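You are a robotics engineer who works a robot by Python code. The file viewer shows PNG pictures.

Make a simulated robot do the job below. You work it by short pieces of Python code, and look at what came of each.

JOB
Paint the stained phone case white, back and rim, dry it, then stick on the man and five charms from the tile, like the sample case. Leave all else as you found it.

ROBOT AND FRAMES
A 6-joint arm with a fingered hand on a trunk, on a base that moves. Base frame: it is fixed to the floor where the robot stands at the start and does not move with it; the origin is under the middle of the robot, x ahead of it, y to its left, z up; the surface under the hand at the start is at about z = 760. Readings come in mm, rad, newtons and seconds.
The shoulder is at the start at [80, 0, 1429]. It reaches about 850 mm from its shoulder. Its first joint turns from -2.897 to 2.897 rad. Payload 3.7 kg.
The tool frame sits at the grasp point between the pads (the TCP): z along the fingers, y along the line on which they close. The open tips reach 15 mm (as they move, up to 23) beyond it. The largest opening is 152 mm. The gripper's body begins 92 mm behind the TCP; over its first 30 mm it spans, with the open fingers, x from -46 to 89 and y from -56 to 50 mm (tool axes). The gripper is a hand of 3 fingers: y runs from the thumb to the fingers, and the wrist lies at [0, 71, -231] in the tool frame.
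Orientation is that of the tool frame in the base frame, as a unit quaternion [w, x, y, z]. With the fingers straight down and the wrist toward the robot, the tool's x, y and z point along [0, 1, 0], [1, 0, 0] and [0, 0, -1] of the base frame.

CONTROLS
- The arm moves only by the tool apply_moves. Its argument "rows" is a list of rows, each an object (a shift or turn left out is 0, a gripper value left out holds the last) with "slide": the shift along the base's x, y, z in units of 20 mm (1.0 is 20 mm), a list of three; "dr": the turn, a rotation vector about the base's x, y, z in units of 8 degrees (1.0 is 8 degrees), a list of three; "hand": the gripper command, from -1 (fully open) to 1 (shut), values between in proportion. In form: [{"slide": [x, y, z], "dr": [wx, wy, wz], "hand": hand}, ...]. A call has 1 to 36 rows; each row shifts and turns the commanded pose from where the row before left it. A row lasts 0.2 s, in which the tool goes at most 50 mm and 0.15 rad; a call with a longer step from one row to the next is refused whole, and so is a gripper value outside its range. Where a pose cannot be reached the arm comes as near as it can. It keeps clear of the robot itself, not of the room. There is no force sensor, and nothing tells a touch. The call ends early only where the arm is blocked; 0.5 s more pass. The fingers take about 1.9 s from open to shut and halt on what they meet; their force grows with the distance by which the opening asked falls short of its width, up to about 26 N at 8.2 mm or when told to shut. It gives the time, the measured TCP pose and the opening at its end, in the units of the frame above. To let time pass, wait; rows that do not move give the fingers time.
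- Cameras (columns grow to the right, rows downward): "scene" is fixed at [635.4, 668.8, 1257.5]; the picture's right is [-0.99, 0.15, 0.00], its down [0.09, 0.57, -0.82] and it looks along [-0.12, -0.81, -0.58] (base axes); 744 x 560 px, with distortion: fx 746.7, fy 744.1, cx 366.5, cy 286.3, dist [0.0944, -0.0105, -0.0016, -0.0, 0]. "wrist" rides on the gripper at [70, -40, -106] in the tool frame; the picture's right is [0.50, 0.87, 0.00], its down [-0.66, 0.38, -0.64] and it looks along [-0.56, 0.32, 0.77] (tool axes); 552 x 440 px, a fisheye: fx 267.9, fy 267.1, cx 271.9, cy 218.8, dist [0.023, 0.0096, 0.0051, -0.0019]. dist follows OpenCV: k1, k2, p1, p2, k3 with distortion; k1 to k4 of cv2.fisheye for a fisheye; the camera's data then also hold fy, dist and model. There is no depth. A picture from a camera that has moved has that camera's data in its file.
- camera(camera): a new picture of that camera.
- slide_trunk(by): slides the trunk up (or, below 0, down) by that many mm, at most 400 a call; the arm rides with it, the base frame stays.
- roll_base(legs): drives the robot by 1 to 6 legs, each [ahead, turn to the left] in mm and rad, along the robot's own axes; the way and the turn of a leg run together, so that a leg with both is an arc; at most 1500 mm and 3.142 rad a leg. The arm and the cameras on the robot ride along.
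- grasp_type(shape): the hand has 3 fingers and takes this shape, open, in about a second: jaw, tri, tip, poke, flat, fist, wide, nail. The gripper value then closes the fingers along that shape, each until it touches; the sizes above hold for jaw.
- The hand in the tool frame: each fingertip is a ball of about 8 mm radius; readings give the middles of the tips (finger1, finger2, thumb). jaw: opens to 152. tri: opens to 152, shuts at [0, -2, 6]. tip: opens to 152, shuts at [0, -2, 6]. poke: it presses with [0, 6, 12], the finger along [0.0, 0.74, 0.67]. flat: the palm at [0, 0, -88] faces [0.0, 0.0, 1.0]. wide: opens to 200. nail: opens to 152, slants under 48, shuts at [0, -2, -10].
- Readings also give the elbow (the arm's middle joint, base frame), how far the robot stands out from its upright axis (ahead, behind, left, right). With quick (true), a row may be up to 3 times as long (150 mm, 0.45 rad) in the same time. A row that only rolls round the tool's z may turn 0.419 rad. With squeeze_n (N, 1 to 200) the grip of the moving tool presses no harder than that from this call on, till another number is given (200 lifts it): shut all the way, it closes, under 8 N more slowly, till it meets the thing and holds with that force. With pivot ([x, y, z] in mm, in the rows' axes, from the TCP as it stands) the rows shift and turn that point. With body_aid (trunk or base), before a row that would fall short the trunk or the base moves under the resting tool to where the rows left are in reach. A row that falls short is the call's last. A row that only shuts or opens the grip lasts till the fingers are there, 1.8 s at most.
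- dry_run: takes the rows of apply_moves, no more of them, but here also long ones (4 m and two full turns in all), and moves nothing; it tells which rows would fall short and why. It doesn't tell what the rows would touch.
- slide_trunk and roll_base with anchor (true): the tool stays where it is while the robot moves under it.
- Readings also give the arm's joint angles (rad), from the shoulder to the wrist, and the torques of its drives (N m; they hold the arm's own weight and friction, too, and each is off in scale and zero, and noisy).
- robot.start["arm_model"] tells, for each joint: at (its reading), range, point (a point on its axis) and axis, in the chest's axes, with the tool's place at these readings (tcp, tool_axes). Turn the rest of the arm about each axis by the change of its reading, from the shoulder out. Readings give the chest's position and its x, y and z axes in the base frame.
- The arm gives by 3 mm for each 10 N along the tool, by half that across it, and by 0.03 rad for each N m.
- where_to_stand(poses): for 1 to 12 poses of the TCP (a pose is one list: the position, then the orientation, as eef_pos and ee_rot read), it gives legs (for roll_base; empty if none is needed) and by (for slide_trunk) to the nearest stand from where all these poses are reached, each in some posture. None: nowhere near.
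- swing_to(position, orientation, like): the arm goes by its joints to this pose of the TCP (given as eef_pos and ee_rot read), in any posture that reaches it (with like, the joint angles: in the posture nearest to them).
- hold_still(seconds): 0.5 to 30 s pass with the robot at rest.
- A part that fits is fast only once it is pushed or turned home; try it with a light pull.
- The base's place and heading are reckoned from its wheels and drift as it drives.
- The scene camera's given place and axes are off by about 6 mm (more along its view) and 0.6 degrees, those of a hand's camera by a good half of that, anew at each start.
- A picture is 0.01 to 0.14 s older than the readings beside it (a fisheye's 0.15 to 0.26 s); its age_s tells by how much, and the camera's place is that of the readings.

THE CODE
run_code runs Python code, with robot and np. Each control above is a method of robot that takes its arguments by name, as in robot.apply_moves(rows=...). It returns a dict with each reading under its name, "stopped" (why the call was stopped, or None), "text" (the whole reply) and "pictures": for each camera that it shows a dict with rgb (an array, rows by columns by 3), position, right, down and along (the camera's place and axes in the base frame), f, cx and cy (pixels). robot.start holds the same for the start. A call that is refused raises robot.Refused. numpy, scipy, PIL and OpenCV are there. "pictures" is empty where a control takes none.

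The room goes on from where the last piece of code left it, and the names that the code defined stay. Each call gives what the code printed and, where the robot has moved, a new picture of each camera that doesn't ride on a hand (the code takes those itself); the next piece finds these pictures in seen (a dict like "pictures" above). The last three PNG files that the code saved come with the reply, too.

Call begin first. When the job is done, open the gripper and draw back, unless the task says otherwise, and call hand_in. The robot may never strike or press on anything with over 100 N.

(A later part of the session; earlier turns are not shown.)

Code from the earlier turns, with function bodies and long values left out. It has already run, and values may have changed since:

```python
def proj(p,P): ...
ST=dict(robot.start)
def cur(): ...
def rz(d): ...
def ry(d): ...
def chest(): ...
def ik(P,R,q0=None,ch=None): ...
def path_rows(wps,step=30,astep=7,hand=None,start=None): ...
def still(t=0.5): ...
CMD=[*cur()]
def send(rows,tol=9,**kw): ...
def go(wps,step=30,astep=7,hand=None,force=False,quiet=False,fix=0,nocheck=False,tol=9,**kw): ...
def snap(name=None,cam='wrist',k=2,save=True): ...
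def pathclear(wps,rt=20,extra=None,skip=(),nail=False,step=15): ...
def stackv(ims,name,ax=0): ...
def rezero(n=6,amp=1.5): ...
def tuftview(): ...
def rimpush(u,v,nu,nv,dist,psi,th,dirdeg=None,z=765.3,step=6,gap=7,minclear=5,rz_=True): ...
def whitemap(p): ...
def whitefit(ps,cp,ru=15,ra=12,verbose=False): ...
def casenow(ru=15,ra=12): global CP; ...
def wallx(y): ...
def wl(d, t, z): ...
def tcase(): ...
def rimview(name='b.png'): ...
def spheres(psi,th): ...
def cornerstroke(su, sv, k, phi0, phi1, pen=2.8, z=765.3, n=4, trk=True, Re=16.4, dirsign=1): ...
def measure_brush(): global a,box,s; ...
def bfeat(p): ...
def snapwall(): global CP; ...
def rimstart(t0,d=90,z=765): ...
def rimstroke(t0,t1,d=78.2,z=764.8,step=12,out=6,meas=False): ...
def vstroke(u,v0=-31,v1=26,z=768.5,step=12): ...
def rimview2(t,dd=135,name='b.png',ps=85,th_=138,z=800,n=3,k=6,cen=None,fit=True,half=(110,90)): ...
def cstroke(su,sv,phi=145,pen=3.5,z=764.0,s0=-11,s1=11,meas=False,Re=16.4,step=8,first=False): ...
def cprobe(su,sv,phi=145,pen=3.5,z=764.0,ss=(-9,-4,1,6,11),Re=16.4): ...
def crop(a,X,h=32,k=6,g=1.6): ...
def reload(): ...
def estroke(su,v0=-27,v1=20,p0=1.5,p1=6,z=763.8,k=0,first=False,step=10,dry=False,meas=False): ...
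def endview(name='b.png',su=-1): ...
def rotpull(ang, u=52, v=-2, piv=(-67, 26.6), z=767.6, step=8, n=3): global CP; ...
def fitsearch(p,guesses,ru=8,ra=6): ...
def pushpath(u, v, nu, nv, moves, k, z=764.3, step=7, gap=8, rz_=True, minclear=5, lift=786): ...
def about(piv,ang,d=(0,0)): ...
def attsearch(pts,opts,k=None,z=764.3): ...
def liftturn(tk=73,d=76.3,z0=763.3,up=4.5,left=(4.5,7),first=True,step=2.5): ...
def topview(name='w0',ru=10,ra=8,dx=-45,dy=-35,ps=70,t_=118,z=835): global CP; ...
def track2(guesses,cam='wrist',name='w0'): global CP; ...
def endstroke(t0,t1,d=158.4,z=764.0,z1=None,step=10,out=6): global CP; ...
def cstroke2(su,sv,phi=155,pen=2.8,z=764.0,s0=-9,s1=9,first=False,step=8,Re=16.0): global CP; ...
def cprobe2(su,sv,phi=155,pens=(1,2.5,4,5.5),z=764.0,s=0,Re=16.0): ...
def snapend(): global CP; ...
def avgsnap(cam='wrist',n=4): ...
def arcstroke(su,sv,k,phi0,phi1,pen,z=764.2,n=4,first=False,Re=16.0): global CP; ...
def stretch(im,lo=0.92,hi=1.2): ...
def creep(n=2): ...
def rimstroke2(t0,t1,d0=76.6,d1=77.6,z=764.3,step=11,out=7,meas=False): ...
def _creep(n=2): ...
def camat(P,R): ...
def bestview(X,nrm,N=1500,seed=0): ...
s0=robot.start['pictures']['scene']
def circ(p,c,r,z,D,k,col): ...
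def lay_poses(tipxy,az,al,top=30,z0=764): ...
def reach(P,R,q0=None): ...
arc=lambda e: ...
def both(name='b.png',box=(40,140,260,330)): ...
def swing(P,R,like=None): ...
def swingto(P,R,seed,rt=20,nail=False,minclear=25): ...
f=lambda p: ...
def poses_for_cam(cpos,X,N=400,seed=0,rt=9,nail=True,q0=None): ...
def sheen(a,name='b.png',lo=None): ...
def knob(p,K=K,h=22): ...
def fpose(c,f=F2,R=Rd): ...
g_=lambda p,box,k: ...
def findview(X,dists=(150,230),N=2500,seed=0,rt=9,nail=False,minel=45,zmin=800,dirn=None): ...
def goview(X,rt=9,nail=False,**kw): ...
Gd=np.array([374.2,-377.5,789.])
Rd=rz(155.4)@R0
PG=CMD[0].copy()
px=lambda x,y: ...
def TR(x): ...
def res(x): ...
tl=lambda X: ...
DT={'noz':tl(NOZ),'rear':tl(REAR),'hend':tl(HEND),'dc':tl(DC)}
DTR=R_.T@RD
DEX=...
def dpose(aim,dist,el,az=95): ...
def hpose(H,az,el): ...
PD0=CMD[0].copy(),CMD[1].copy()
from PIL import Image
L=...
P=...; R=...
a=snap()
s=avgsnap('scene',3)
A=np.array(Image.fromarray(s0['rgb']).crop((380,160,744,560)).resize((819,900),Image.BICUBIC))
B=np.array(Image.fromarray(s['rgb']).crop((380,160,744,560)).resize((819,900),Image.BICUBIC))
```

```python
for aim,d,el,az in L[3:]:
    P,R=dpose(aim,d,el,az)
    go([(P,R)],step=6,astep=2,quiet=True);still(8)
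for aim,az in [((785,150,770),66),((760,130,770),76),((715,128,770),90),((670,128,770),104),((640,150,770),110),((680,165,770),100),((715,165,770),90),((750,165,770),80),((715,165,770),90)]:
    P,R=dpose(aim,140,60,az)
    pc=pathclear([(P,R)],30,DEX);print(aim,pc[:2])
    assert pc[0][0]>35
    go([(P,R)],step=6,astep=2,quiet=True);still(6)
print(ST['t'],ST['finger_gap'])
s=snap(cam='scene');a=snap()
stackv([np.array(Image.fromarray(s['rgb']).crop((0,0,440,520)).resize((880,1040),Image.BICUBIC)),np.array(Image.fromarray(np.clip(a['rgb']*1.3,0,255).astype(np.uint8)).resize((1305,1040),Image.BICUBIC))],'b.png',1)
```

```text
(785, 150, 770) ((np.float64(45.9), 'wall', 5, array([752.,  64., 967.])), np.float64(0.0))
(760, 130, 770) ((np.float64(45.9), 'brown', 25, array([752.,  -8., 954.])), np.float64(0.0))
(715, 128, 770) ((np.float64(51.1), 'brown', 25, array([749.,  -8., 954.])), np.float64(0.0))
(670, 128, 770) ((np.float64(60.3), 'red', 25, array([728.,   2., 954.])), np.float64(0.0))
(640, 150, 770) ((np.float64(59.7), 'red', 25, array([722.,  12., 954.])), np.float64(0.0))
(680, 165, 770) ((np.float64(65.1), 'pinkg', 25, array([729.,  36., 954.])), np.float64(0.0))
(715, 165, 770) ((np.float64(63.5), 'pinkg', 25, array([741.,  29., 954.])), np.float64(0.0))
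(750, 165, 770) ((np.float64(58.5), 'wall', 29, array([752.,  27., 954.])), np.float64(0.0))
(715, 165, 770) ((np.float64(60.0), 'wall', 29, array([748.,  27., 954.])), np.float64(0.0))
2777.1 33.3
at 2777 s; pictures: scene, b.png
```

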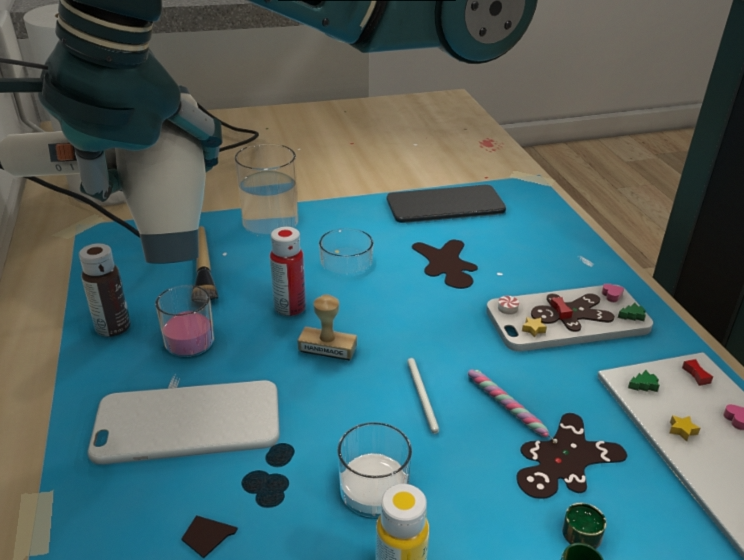

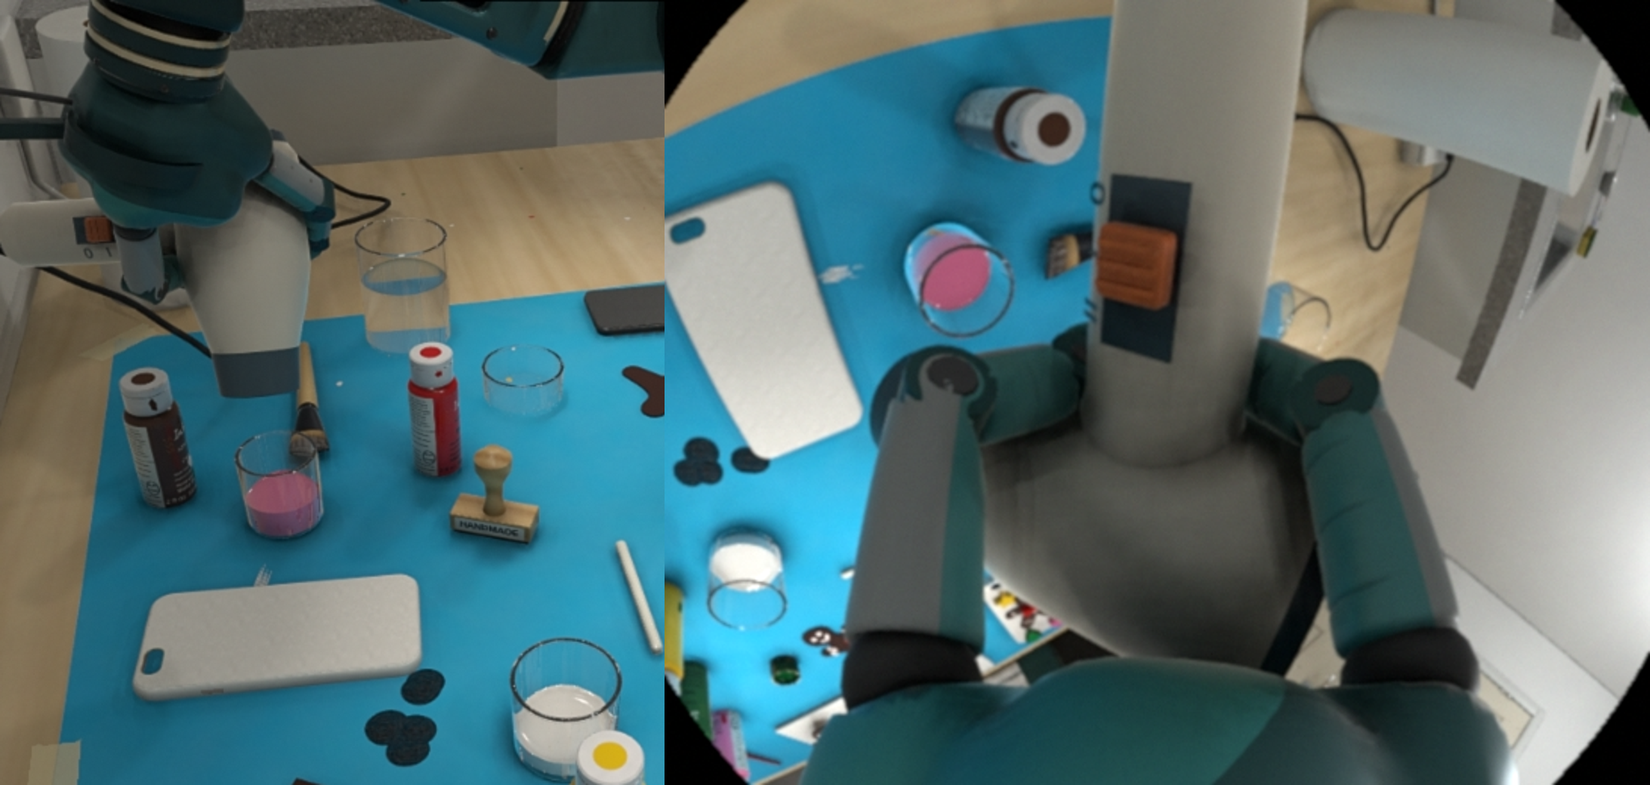

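```python
W=[hpose((845,10,1000),90,45),hpose((830,0,1020),90,25),hpose((810,0,1010),92,8)]
for w in W: print(np.round(w[0]),np.round(w[1][:,2],2),np.round(w[0]+w[1]@DT['noz']))
print(pathclear(W,30,DEX))
go(W,step=6,astep=2.5)
s=avgsnap('scene',3)
P,R=cur();print(proj(s,P+R@DT['noz']))
stackv([np.array(Image.fromarray(np.clip(s['rgb']*1.3,0,255).astype(np.uint8)).crop((0,0,400,360)).resize((1200,1080),Image.BICUBIC))],'b.png',1)
```

```text
[733.  17. 990.] [ 0.03 -0.34 -0.94] [707.  97. 947.]
[ 718.   10. 1013.] [ 0.03 -0.   -1.  ] [ 692.  100. 1000.]
[ 698.    8. 1007.] [ 0.02  0.29 -0.96] [ 668.   96. 1020.]
((np.float64(67.6), 'wall', 29, array([738.,  25., 966.])), np.float64(0.0), array([ 0.3 ,  0.44,  0.  ,  1.76,  1.03, -1.85,  2.29]))
t 2782.2 at [ 699.6    7.3 1005.7] err [ 2.09 -0.34 -0.82] aerr [ 0.22 -0.21 -0.66] gap 33.5 q [ 0.3   0.43  0.    1.76  1.03 -1.83  2.29]
[206.63 119.97]
at 2782 s; pictures: scene, b.png
```

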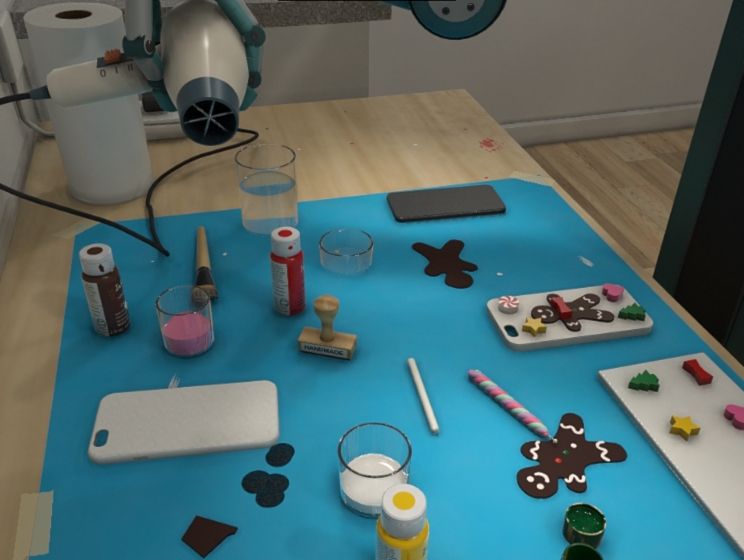

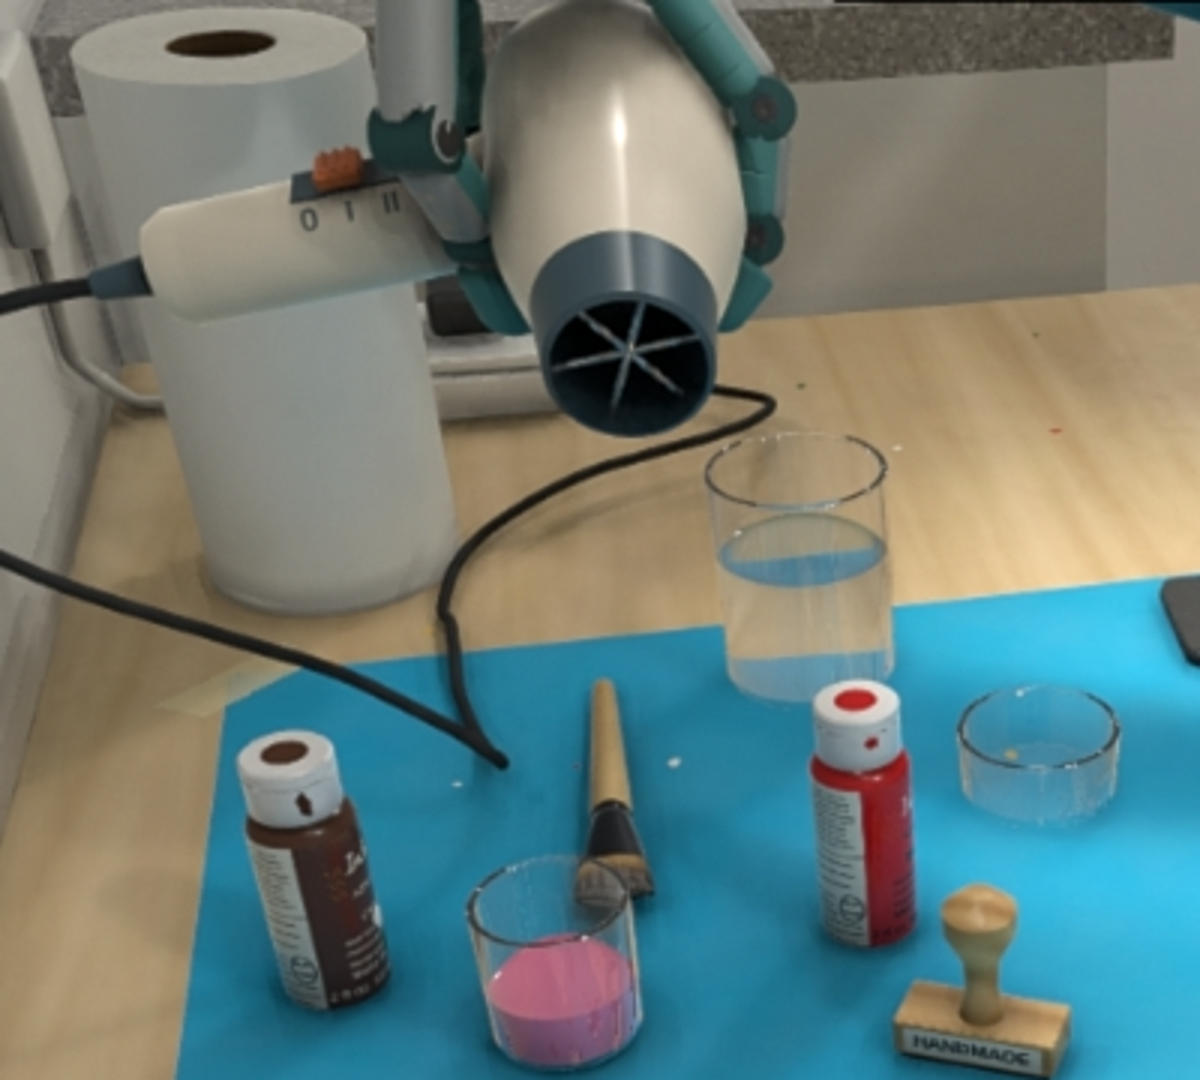

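```python
for zz in (1060,1100,1140):
    RW=[hpose((800,0,1040),88,22),hpose((770,-20,zz-20),68,24),hpose((745,-60,zz),42,24),hpose((730,-120,zz),16,24),hpose((720,-240,zz),6,24),hpose((690,-360,zz-30),6,24),hpose((600,-450,1010),10,24),hpose((420,-485,960),5,24)]
    print(zz,[np.round(w[0]).tolist() for w in RW]);print(pathclear(RW,30,DEX))
```

```text
1060 [[688.0, 14.0, 1034.0], [670.0, 31.0, 1033.0], [677.0, 30.0, 1053.0], [709.0, -9.0, 1053.0], [718.0, -127.0, 1053.0], [688.0, -247.0, 1023.0], [591.0, -338.0, 1003.0], [420.0, -372.0, 953.0]]
((np.float64(42.9), 'towel', 25, array([ 688., -247., 1023.])), np.float64(61.6), array([ 1.33,  0.24,  0.  ,  1.96,  0.55, -1.68,  2.44]))
1100 [[688.0, 14.0, 1034.0], [670.0, 31.0, 1073.0], [677.0, 30.0, 1093.0], [709.0, -9.0, 1093.0], [718.0, -127.0, 1093.0], [688.0, -247.0, 1063.0], [591.0, -338.0, 1003.0], [420.0, -372.0, 953.0]]
((np.float64(48.9), 'towel', 25, array([ 669., -265., 1051.])), np.float64(55.7), array([ 1.33,  0.24,  0.  ,  1.96,  0.55, -1.68,  2.44]))
1140 [[688.0, 14.0, 1034.0], [670.0, 31.0, 1113.0], [677.0, 30.0, 1133.0], [709.0, -9.0, 1133.0], [718.0, -127.0, 1133.0], [688.0, -247.0, 1103.0], [591.0, -338.0, 1003.0], [420.0, -372.0, 953.0]]
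((np.float64(59.7), 'towel', 25, array([ 648., -285., 1062.])), np.float64(49.7), array([ 1.33,  0.24,  0.  ,  1.96,  0.55, -1.68,  2.44]))
at 2782 s; pictures: none, as the robot has not moved
```

```python
print(chest(), ST['joint angles'])
print([ (j['range']) for j in robot.start['arm_model']['joints']] if 'joints' in robot.start['arm_model'] else robot.start['arm_model'])
def pathq(W,step=20):
    rows,poses=path_rows(W,step,6,start=(CMD[0],CMD[1]));q=np.array(ST['joint angles']);out=[]
    for p,R in poses:
        q,e=ik(p,R,q);out.append((p,e,q.copy()))
    return out
for p,e,q in pathq(RW)[::3]: print(np.round(p),round(e,1),np.round(q,2))
```

```text
(array([ 190.1,    0.2, 1378.2]), array([[ 1.,  0.,  0.],
       [-0.,  1., -0.],
       [-0.,  0.,  1.]])) [0.297, 0.433, 0.0, 1.761, 1.028, -1.834, 2.292]
{'at': [0.3379, 0.68557, 0.0, 0.66602, -0.23771, -2.0101, -0.36565], 'range': [[-2.86234, 2.86234], [-1.15192, 2.16421], [0.0, 0.0], [0.03491, 2.56563], [-2.86234, 2.86234], [-2.00713, 0.95993], [-3.00197, 3.00197]], 'point': [[79.9, 0.1, 98.3], [80.0, 0.1, 0.1], [141.1, -21.4, -79.2], [309.4, -80.6, -241.9], [379.3, -105.2, -294.4], [543.2, -162.8, -333.1], [498.2, -162.8, -386.7]], 'axis': [[0.0, -0.0001, -1.0], [-0.3316, -0.9434, 0.0], [0.0, 0.0, 0.0], [-0.3316, -0.9434, 0.0], [0.9208, -0.3237, -0.2175], [-0.2739, -0.9339, 0.2299], [-0.6428, 0.0, -0.7661]], 'slides': [False, False, False, False, False, False, False], 'tcp': [472.5, -162.8, -563.6], 'tool_axes': [[0.0, 1.0, 0.0], [1.0, 0.0, 0.0], [0.0, 0.0, -1.0]]}
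[ 694.   10. 1016.] 0.0 [ 0.25  0.44  0.    1.84  0.94 -1.88  2.34]
[ 685.   18. 1050.] 0.0 [ 0.13  0.46  0.    2.03  0.72 -1.97  2.52]
[ 674.   28. 1098.] 13.0 [ 0.08  0.5   0.    2.19  0.59 -2.01  2.76]
[ 673.   31. 1121.] 21.4 [ 0.03  0.52  0.    2.25  0.39 -2.01  2.93]
[ 677.   30. 1133.] 27.3 [-0.07  0.54  0.    2.27  0.09 -2.01  3.  ]
[ 696.    6. 1133.] 36.3 [-0.09  0.6   0.    2.19 -0.18 -2.01  3.  ]
[ 710.  -29. 1133.] 48.1 [-0.05  0.64  0.    2.12 -0.3  -2.01  3.  ]
[ 715.  -88. 1133.] 44.2 [ 0.1   0.68  0.    2.07 -0.24 -2.01  3.  ]
[ 714. -145. 1129.] 38.8 [ 0.25  0.69  0.    2.01 -0.15 -1.97  3.  ]
[ 701. -196. 1116.] 25.6 [ 0.4   0.67  0.    1.97 -0.02 -1.91  3.  ]
[ 688. -247. 1103.] 10.0 [ 0.55  0.66  0.    1.9   0.09 -1.84  3.  ]
[ 656. -278. 1070.] 0.0 [ 0.66  0.57  0.    1.92  0.18 -1.78  2.96]
[ 623. -308. 1037.] 0.0 [ 0.78  0.5   0.    1.91  0.26 -1.71  2.85]
[ 591. -338. 1003.] 0.0 [ 0.89  0.44  0.    1.85  0.35 -1.64  2.72]
[ 539. -348.  988.] 0.0 [ 1.01  0.36  0.    1.92  0.41 -1.66  2.65]
[ 488. -359.  973.] 0.0 [ 1.14  0.3   0.    1.96  0.47 -1.67  2.57]
[ 437. -369.  958.] 0.0 [ 1.28  0.25  0.    1.97  0.53 -1.68  2.47]
at 2782 s; pictures: none, as the robot has not moved
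```

```python
RW=[hpose((800,0,1035),88,15),hpose((760,-30,1055),70,15),hpose((715,-90,1065),52,15),hpose((675,-170,1065),35,15),hpose((660,-270,1055),22,18),hpose((630,-380,1035),13,22),hpose((560,-460,1000),8,24),hpose((420,-485,960),5,24)]
for p,e,q in pathq(RW)[::2]: print(np.round(p),round(e,1),np.round(q,2))
print(pathclear(RW,30,DEX))
```

```text
[ 693.   11. 1018.] 0.0 [ 0.26  0.43  0.    1.85  0.96 -1.87  2.36]
[ 678.   16. 1037.] 0.0 [ 0.21  0.4   0.    2.03  0.84 -1.88  2.53]
[ 658.   19. 1050.] 0.0 [ 0.19  0.34  0.    2.21  0.71 -1.87  2.72]
[ 646.    3. 1055.] 0.0 [ 0.22  0.3   0.    2.3   0.63 -1.87  2.82]
[ 633.  -12. 1060.] 0.0 [ 0.24  0.27  0.    2.39  0.54 -1.88  2.91]
[ 627.  -42. 1060.] 0.0 [ 0.31  0.26  0.    2.42  0.48 -1.88  2.95]
[ 620.  -72. 1060.] 0.0 [ 0.37  0.24  0.    2.45  0.42 -1.87  2.99]
[ 623. -108. 1056.] 0.0 [ 0.45  0.27  0.    2.39  0.39 -1.86  2.97]
[ 626. -144. 1052.] 0.0 [ 0.51  0.3   0.    2.32  0.36 -1.83  2.96]
[ 626. -180. 1046.] 0.0 [ 0.58  0.32  0.    2.25  0.34 -1.81  2.94]
[ 621. -215. 1039.] 0.0 [ 0.65  0.35  0.    2.17  0.33 -1.78  2.9 ]
[ 617. -251. 1032.] 0.0 [ 0.72  0.38  0.    2.09  0.33 -1.75  2.86]
[ 605. -282. 1023.] 0.0 [ 0.79  0.39  0.    2.02  0.33 -1.72  2.82]
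[ 585. -308. 1011.] 0.0 [ 0.86  0.39  0.    1.98  0.35 -1.69  2.77]
[ 565. -334.  999.] 0.0 [ 0.94  0.39  0.    1.93  0.37 -1.66  2.71]
[ 538. -351.  988.] 0.0 [ 1.02  0.37  0.    1.92  0.4  -1.65  2.66]
[ 504. -357.  978.] 0.0 [ 1.1   0.32  0.    1.95  0.44 -1.66  2.61]
[ 471. -363.  968.] 0.0 [ 1.19  0.28  0.    1.97  0.48 -1.67  2.54]
[ 437. -369.  958.] 0.0 [ 1.28  0.25  0.    1.97  0.53 -1.68  2.47]
((np.float64(94.8), 'towel', 25, array([ 615., -268., 1029.])), np.float64(0.0), array([ 1.33,  0.24,  0.  ,  1.96,  0.55, -1.68,  2.44]))
at 2782 s; pictures: none, as the robot has not moved
```

```python
def scn(name='b.png',box=(0,0,400,360),k=3,g=1.25,n=1):
    s=avgsnap('scene',n)
    Image.fromarray(np.clip(s['rgb']*g,0,255).astype(np.uint8)).crop(box).resize((int((box[2]-box[0])*k),int((box[3]-box[1])*k)),Image.BICUBIC).save(name);return s
go(RW[:3],step=7,astep=2.5);scn()
```

```text
t 2786.7 at [ 635.4  -13.1 1059.2] err [ 1.98 -0.86 -0.93] aerr [-0.35 -0.01 -0.64] gap 33.5 q [ 0.23  0.27  0.    2.39  0.52 -1.87  2.91]
at 2787 s; pictures: scene, b.png
```

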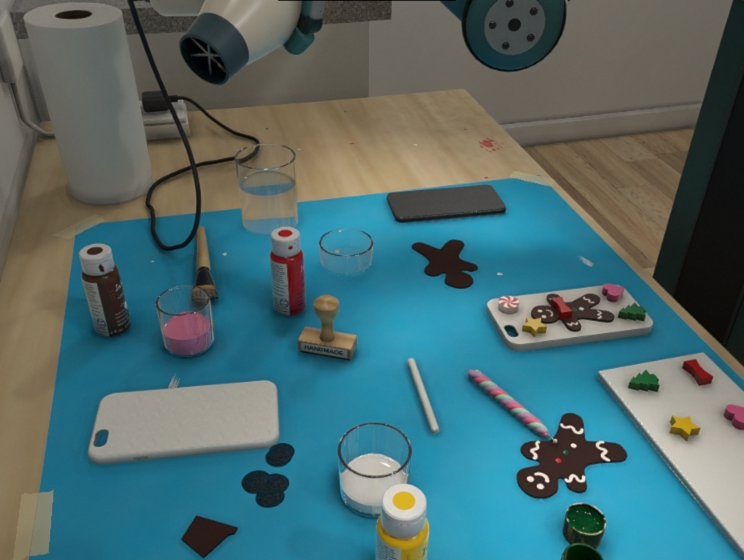

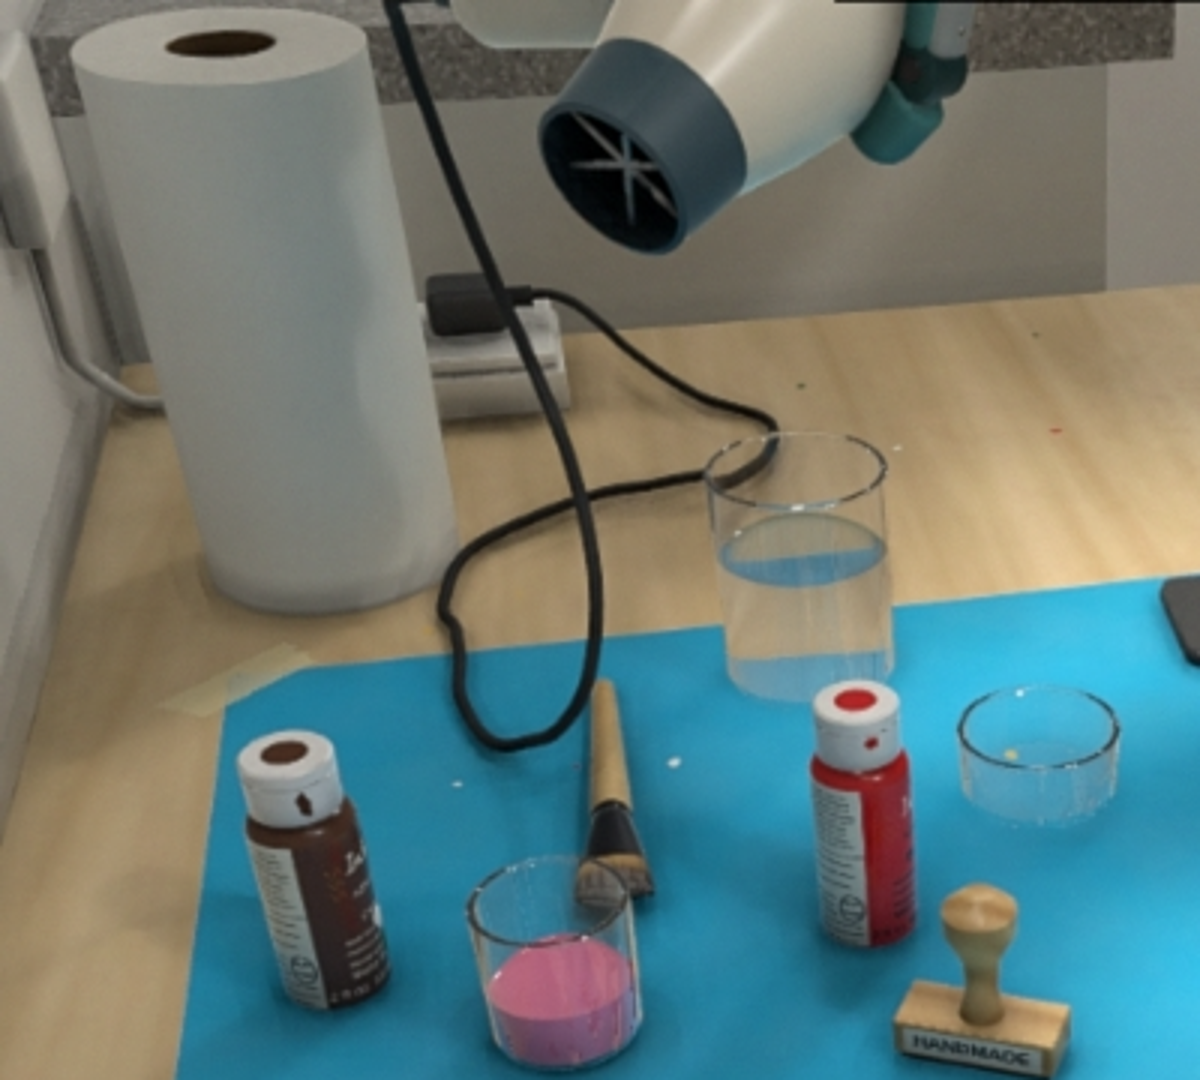

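```python
go([hpose((690,-190,1075),33,15)],step=6,astep=2.0);scn()
```

```text
t 2790.0 at [ 640.4  -91.3 1068.7] err [ 2.22 -1.38 -1.43] aerr [-0.48 -0.17 -0.66] gap 33.5 q [ 0.39  0.31  0.    2.38  0.39 -1.86  2.99]
at 2790 s; pictures: scene, b.png
```

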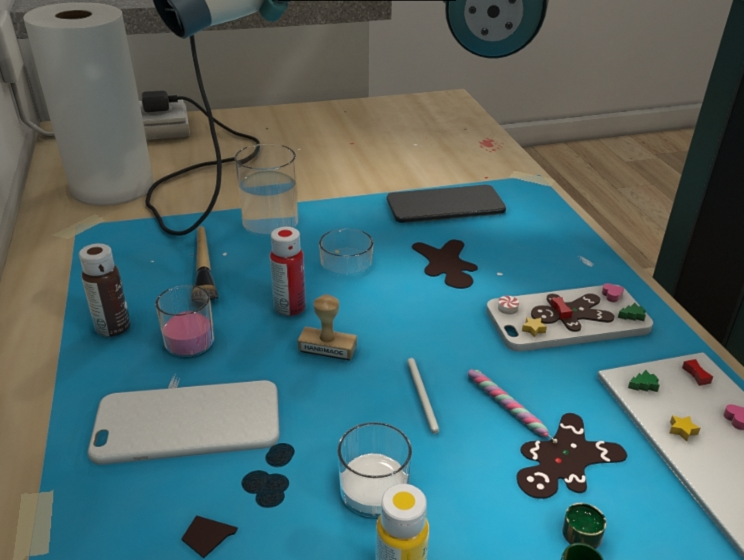

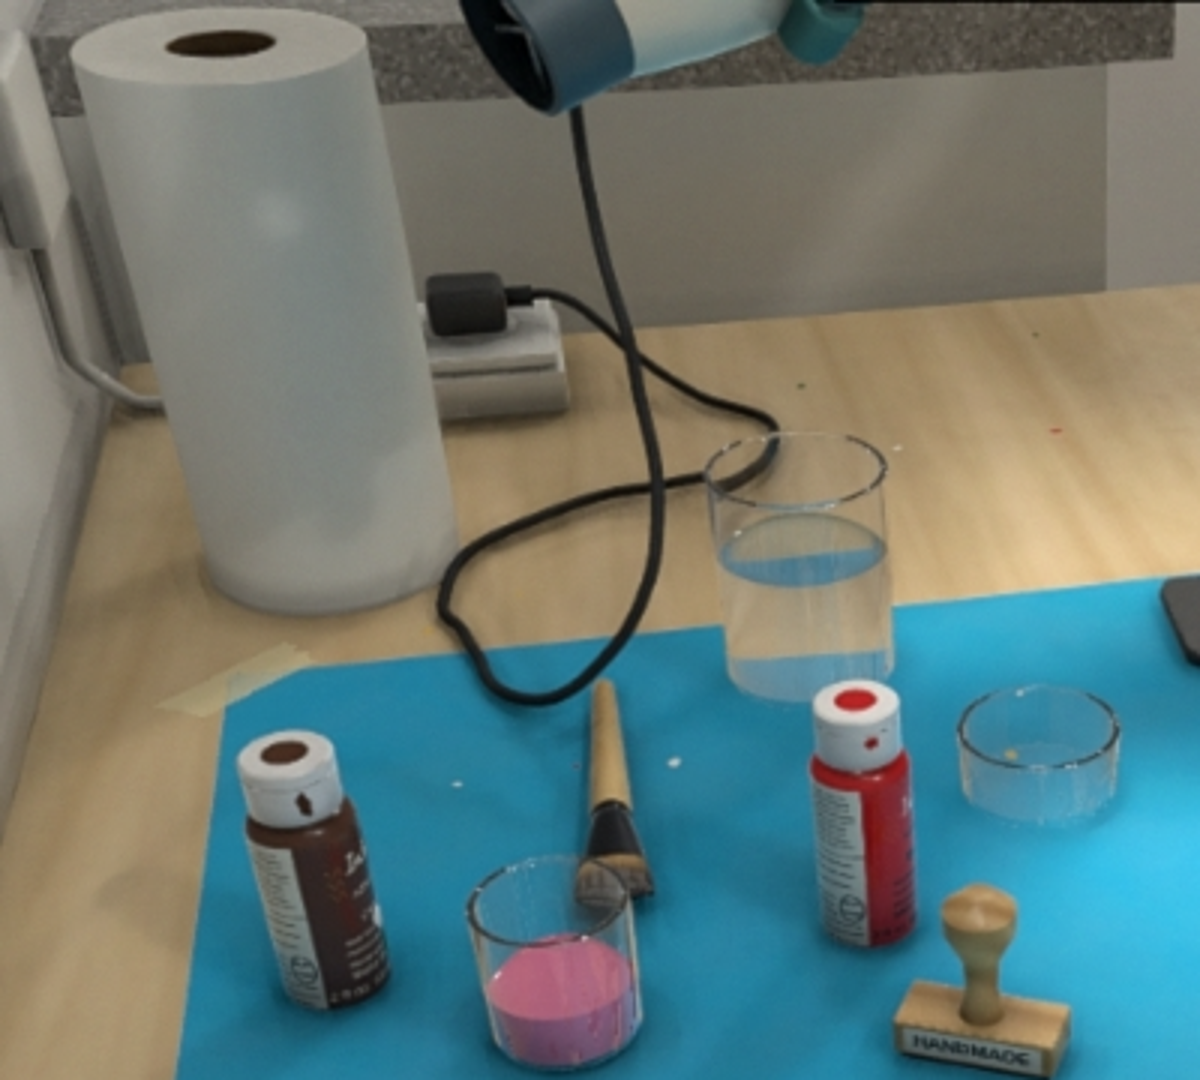

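```python
W=[hpose((680,-290,1070),21,18),hpose((650,-400,1050),13,22)]
print(pathclear(W,30,DEX))
go(W,step=7,astep=2.0);scn(box=(0,0,520,300),k=2.8)
```

```text
((np.float64(69.8), 'towel', 25, array([ 635., -288., 1044.])), np.float64(0.0), array([ 0.75,  0.49,  0.  ,  1.94,  0.32, -1.73,  2.84]))
t 2796.5 at [ 636.1 -289.2 1042. ] err [ 1.22 -0.82 -1.82] aerr [-0.43  0.13 -0.66] gap 33.5 q [ 0.74  0.48  0.    1.95  0.3  -1.71  2.85]
at 2797 s; pictures: scene, b.png
```

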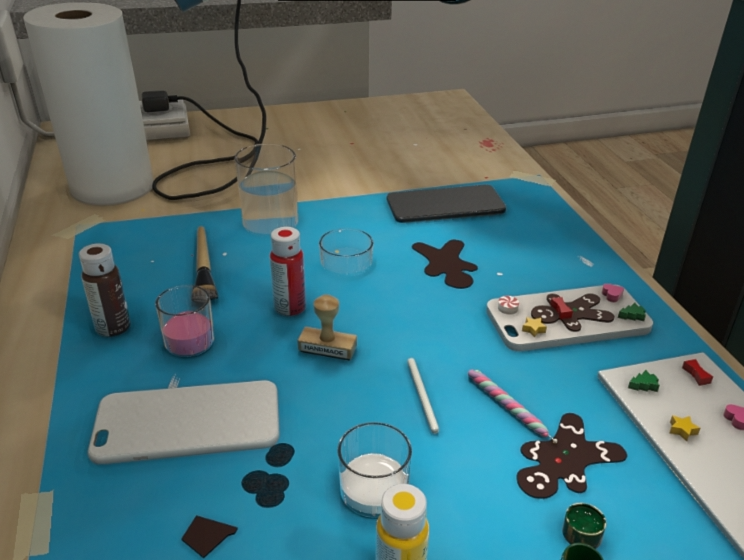

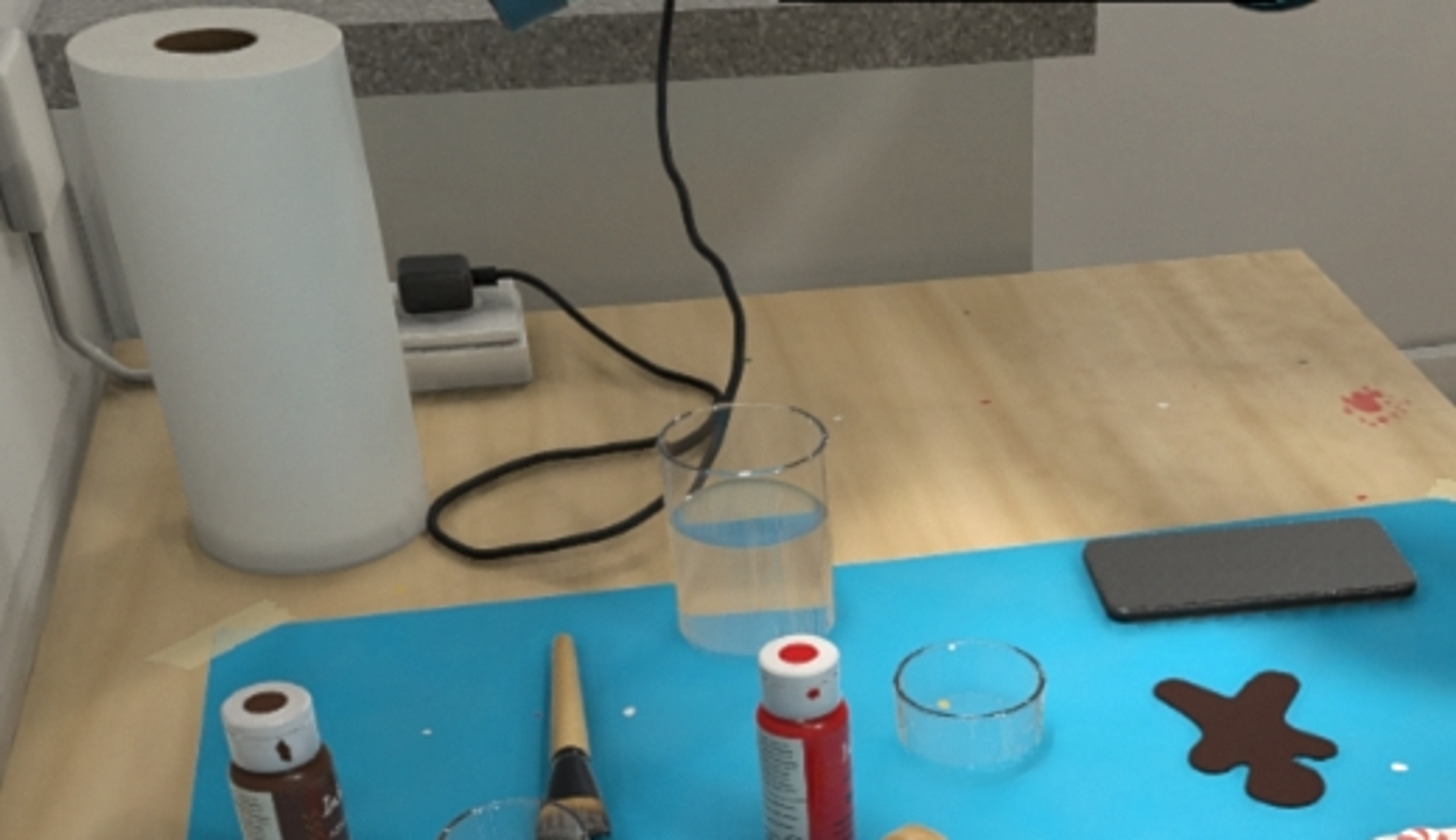

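```python
W=[hpose((570,-470,1010),8,24),hpose((420,-485,960),5,24)]
print(pathclear(W,30,DEX))
go(W,step=8,astep=2.0);s=avgsnap('scene',2)
stackv([np.array(Image.fromarray(x['rgb']).crop((0,0,560,260)).resize((1540,715),Image.BICUBIC)) for x in (s0,s)],'b.png',0)
print(PG,PD0,Rd,Gd)
```

```text
((np.float64(72.4), 'towel', 25, array([ 626., -297., 1039.])), np.float64(0.0), array([ 1.33,  0.24,  0.  ,  1.97,  0.55, -1.68,  2.44]))
t 2804.1 at [ 422.  -371.4  949.5] err [ 1.66  0.98 -3.97] aerr [-0.21  0.03 -0.5 ] gap 33.5 q [ 1.32  0.23  0.    1.97  0.54 -1.67  2.44]
[ 374.2 -376.5  787. ] (array([ 374.2, -376.5,  827. ]), array([[-0.42, -0.91,  0.  ],
       [-0.91,  0.42, -0.  ],
       [ 0.  ,  0.  , -1.  ]])) [[-0.42 -0.91  0.  ]
 [-0.91  0.42  0.  ]
 [ 0.    0.   -1.  ]] [ 374.2 -377.5  789. ]
at 2804 s; pictures: scene, b.png
```

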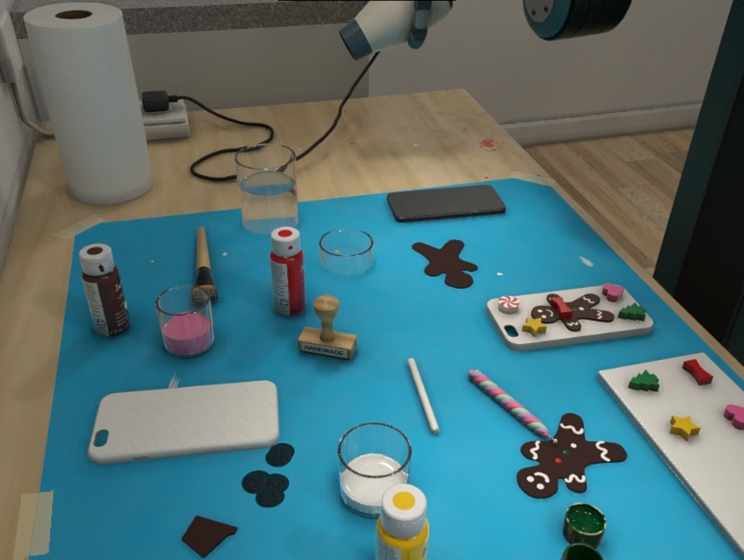

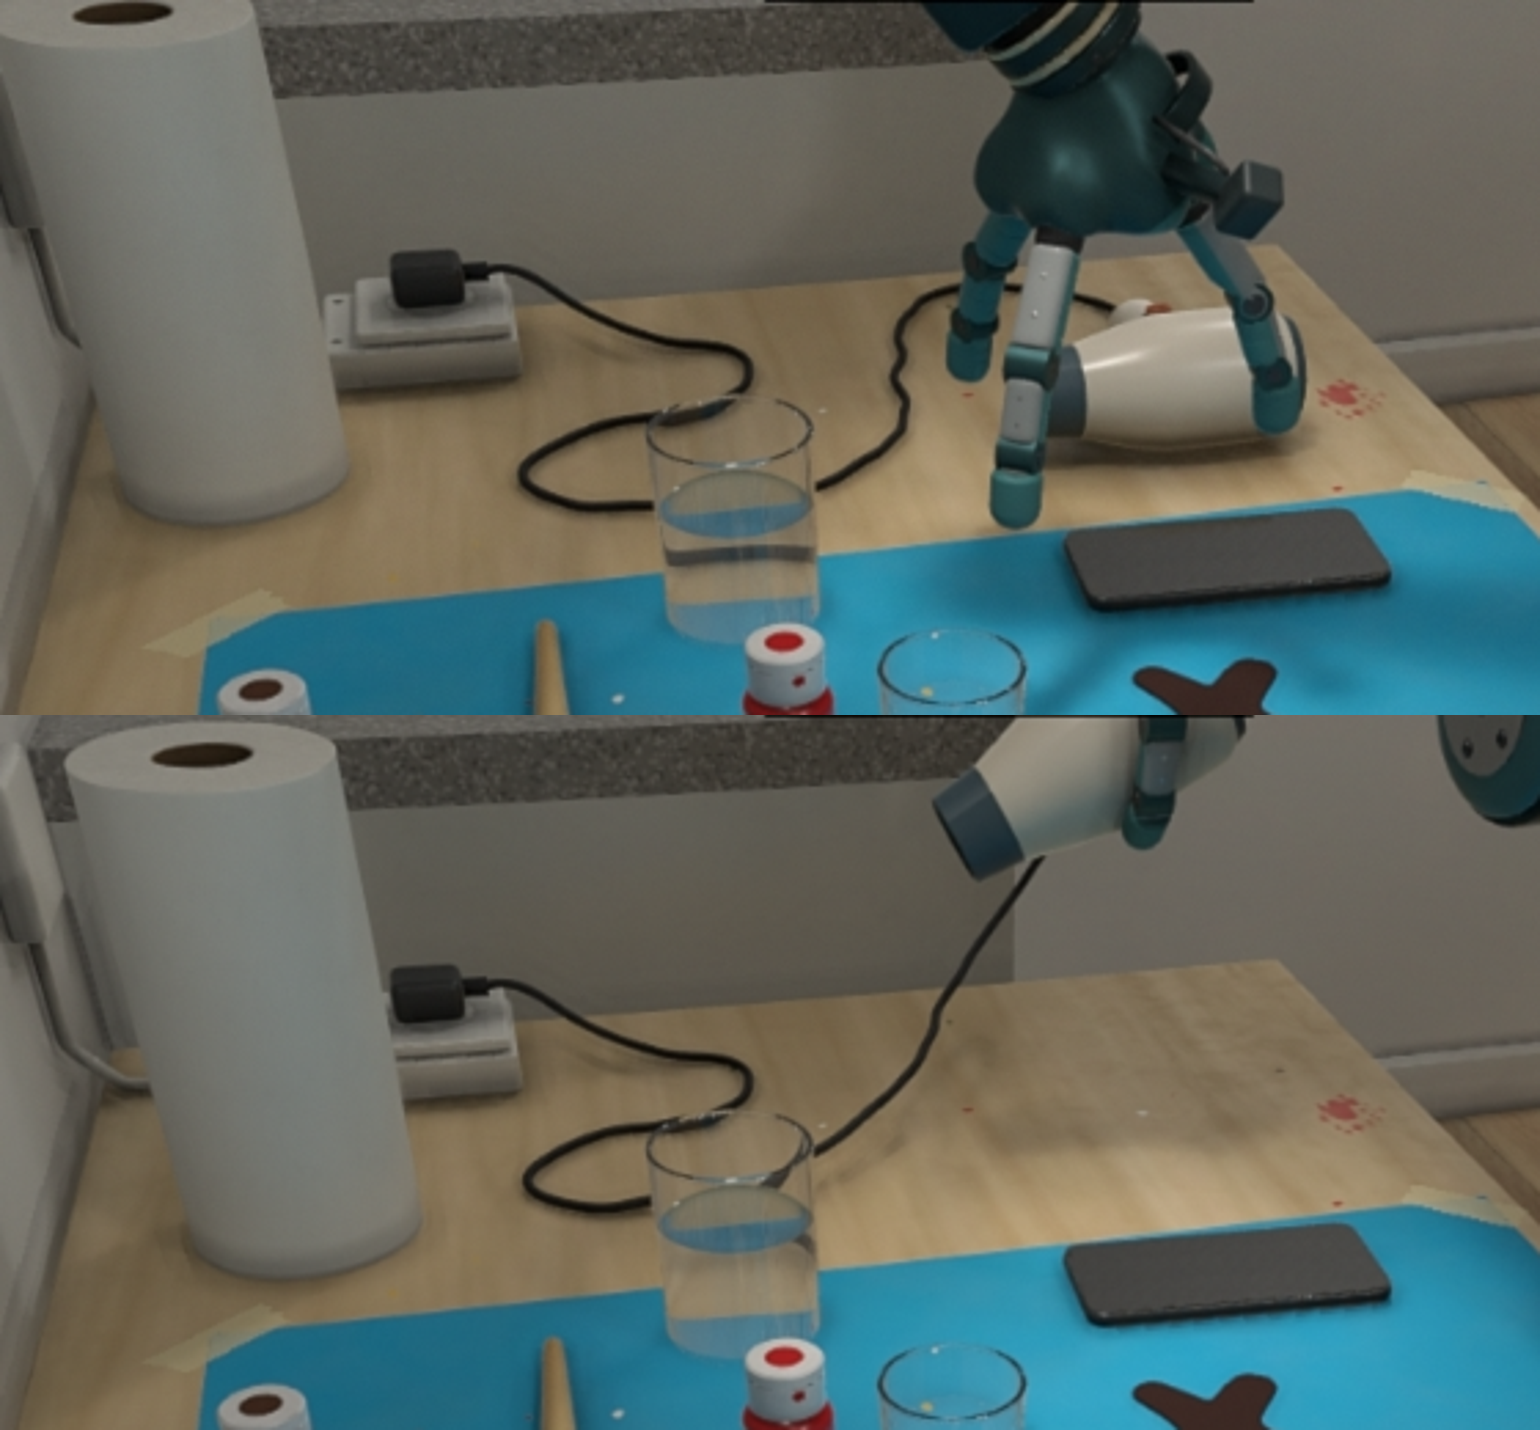

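```python
print({k:v for k,v in ST.items() if k not in('pictures','text')})
for el in (25,18,12,6,0):
    Q=rz(5.2)@ry(el)@rz(-5.2);R=Q@DTR.T;P=np.array([369,-347.5,797.])-R@DT['dc']
    print(el,np.round(P,1),'noz',np.round(P+R@DT['noz']),'hend',np.round(P+R@DT['hend']),'rear',np.round(P+R@DT['rear']),reach(P,R))
```

```text
{'stopped': None, 't': 2804.1, 'eef_pos': [422.0, -371.4, 949.5], 'ee_rot': [0.0, -0.539, 0.842, -0.017], 'finger_gap': 33.5, 'shape': 'tri', 'fingertips': [[3.8, 1.5, 1.0], [-41.3, 24.1, 2.7], [0.0, -9.9, 1.9]], 'joint angles': [1.323, 0.232, 0.0, 1.967, 0.536, -1.665, 2.442], 'joint torques': [0.14, 10.51, 0.53, 5.9, 0.33, 0.95, 0.05], 'elbow': [297.5, -109.9, 1053.9], 'trunk travel left (down, up)': [-741.0, 99.0], 'robot x, y, heading': [191.8, -0.0, -0.004], 'stands out': [293.0, 268.0, 304.0, 477.0], 'chest position': [189.8, -1.4, 1379.5], 'chest axes': [[1.0, -0.0016, -0.0003], [0.0016, 1.0, 0.0004], [0.0003, -0.0004, 1.0]], 'arm_model': {'at': [0.3379, 0.68557, 0.0, 0.66602, -0.23771, -2.0101, -0.36565], 'range': [[-2.86234, 2.86234], [-1.15192, 2.16421], [0.0, 0.0], [0.03491, 2.56563], [-2.86234, 2.86234], [-2.00713, 0.95993], [-3.00197, 3.00197]], 'point': [[79.9, 0.1, 98.3], [80.0, 0.1, 0.1], [141.1, -21.4, -79.2], [309.4, -80.6, -241.9], [379.3, -105.2, -294.4], [543.2, -162.8, -333.1], [498.2, -162.8, -386.7]], 'axis': [[0.0, -0.0001, -1.0], [-0.3316, -0.9434, 0.0], [0.0, 0.0, 0.0], [-0.3316, -0.9434, 0.0], [0.9208, -0.3237, -0.2175], [-0.2739, -0.9339, 0.2299], [-0.6428, 0.0, -0.7661]], 'slides': [False, False, False, False, False, False, False], 'tcp': [472.5, -162.8, -563.6], 'tool_axes': [[0.0, 1.0, 0.0], [1.0, 0.0, 0.0], [0.0, 0.0, -1.0]]}, "joints allow a turn about the tool's z of": [0.524, -0.698], 'out of reach, approached as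 far as the arm can': 'row 1'}
25 [ 371.7 -373.3  768.3] noz [ 459. -339.  755.] hend [ 372. -486.  775.] rear [ 327. -352.  817.] (np.float64(0.0), [1.39, 0.64, -1.18, 1.94])
18 [ 375.2 -373.   768.6] noz [ 463. -339.  766.] hend [ 375. -486.  774.] rear [ 325. -352.  811.] (np.float64(0.0), [1.35, 0.79, -1.21, 1.86])
12 [ 378.1 -372.7  769.1] noz [ 466. -339.  776.] hend [ 377. -485.  773.] rear [ 324. -352.  807.] (np.float64(0.0), [1.29, 0.92, -1.23, 1.78])
6 [ 381.  -372.5  770. ] noz [ 467. -339.  787.] hend [ 379. -485.  773.] rear [ 323. -352.  802.] (np.float64(0.0), [1.22, 1.03, -1.27, 1.71])
0 [ 383.7 -372.2  771.2] noz [ 468. -338.  797.] hend [ 382. -485.  773.] rear [ 323. -352.  797.] (np.float64(0.0), [1.12, 1.15, -1.31, 1.63])
at 2804 s; pictures: none, as the robot has not moved
```

```python
go([(PD0[0]+[0,0,40],Rd),PD0],step=8,astep=2,fix=1)
rezero(4)
go([(PG+[-1,2,5],Rd)],step=4,astep=2)
s=scn(box=(330,40,520,200),k=6)
```

```text
t 2808.9 at [ 372.6 -375.6  828.4] err [-1.6  0.9  1.4] aerr [ 0.16 -0.03  0.1 ] gap 33.7 q [ 1.46  0.14  0.    1.6   0.6  -1.38  2.11]
rezero [-0.4   1.02  0.97] [ 0.16 -0.03  0.1 ] sd [0.65 0.77 0.78]
t 2814.0 at [ 372.1 -374.4  792. ] err [-1.1  0.1  0. ] aerr [ 0.19 -0.29  0.1 ] gap 33.6 q [ 1.46  0.14  0.    1.47  0.62 -1.27  2.03]
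at 2814 s; pictures: scene, b.png
```

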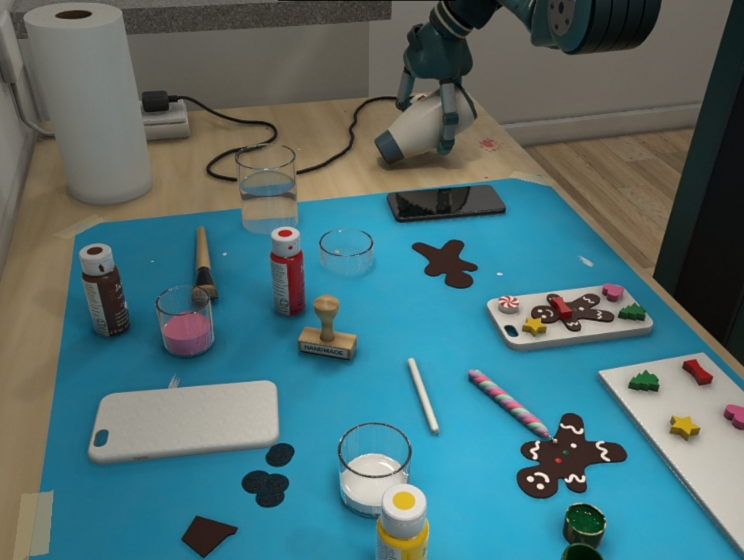

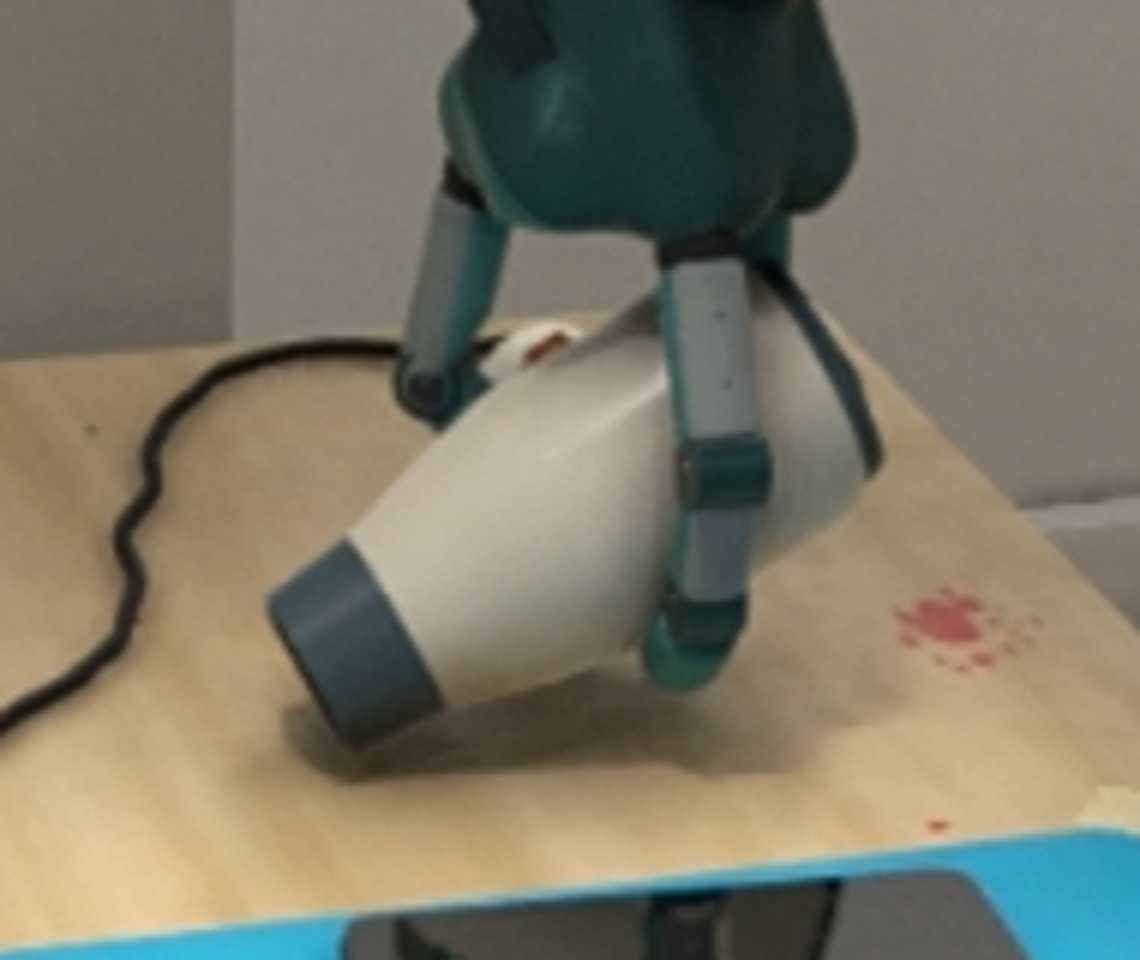

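```python
go([(PG+[0,2,-3],Rd)],step=3,astep=2)
ims=[]
def sc(box,k):
    s=snap(cam='scene');return np.array(Image.fromarray(np.clip(s['rgb']*1.2,0,255).astype(np.uint8)).crop(box).resize((int((box[2]-box[0])*k),int((box[3]-box[1])*k)),Image.BICUBIC))
for h in (0.8,0.6,0.45,0.3,0.15,0.0):
    send([{'hand':h}]*2);print(h,ST['finger_gap'],ST['fingertips'],cur()[0]);ims.append(sc((350,50,510,190),3.3))
stackv([np.hstack(ims[:3]),np.hstack(ims[3:])],'b.png')
```

```text
t 2815.1 at [ 374.6 -374.9  785.7] err [ 0.4 -0.4  1.7] aerr [ 0.34 -0.74  0.2 ] gap 33.5 q [ 1.46  0.15  0.    1.44  0.64 -1.25  2.01]
0.8 33.5 [[3.8, 1.5, 1.0], [-41.3, 24.1, 2.7], [0.0, -9.9, 1.9]] [ 374.6 -374.8  785.6]
0.6 34.6 [[6.0, 3.4, 2.4], [-45.3, 26.1, 5.2], [-0.3, -11.0, 2.0]] [ 373.2 -374.6  784.8]
0.45 41.5 [[9.1, 4.6, 2.3], [-48.5, 28.2, 4.8], [0.4, -15.1, 3.2]] [ 372.  -375.2  781.7]
0.3 46.7 [[11.2, 6.6, 1.2], [-40.8, 23.8, 4.4], [-0.4, -19.1, 1.9]] [ 372.  -375.4  781.8]
0.15 73.0 [[35.5, 20.7, 5.6], [-50.0, 28.8, 6.0], [0.6, -41.2, 5.9]] [ 373.6 -373.5  783.4]
0.0 81.7 [[39.9, 23.2, 5.8], [-50.7, 29.8, 6.8], [-0.6, -45.8, 5.7]] [ 373.6 -373.7  783.5]
at 2822 s; pictures: scene, b.png
```

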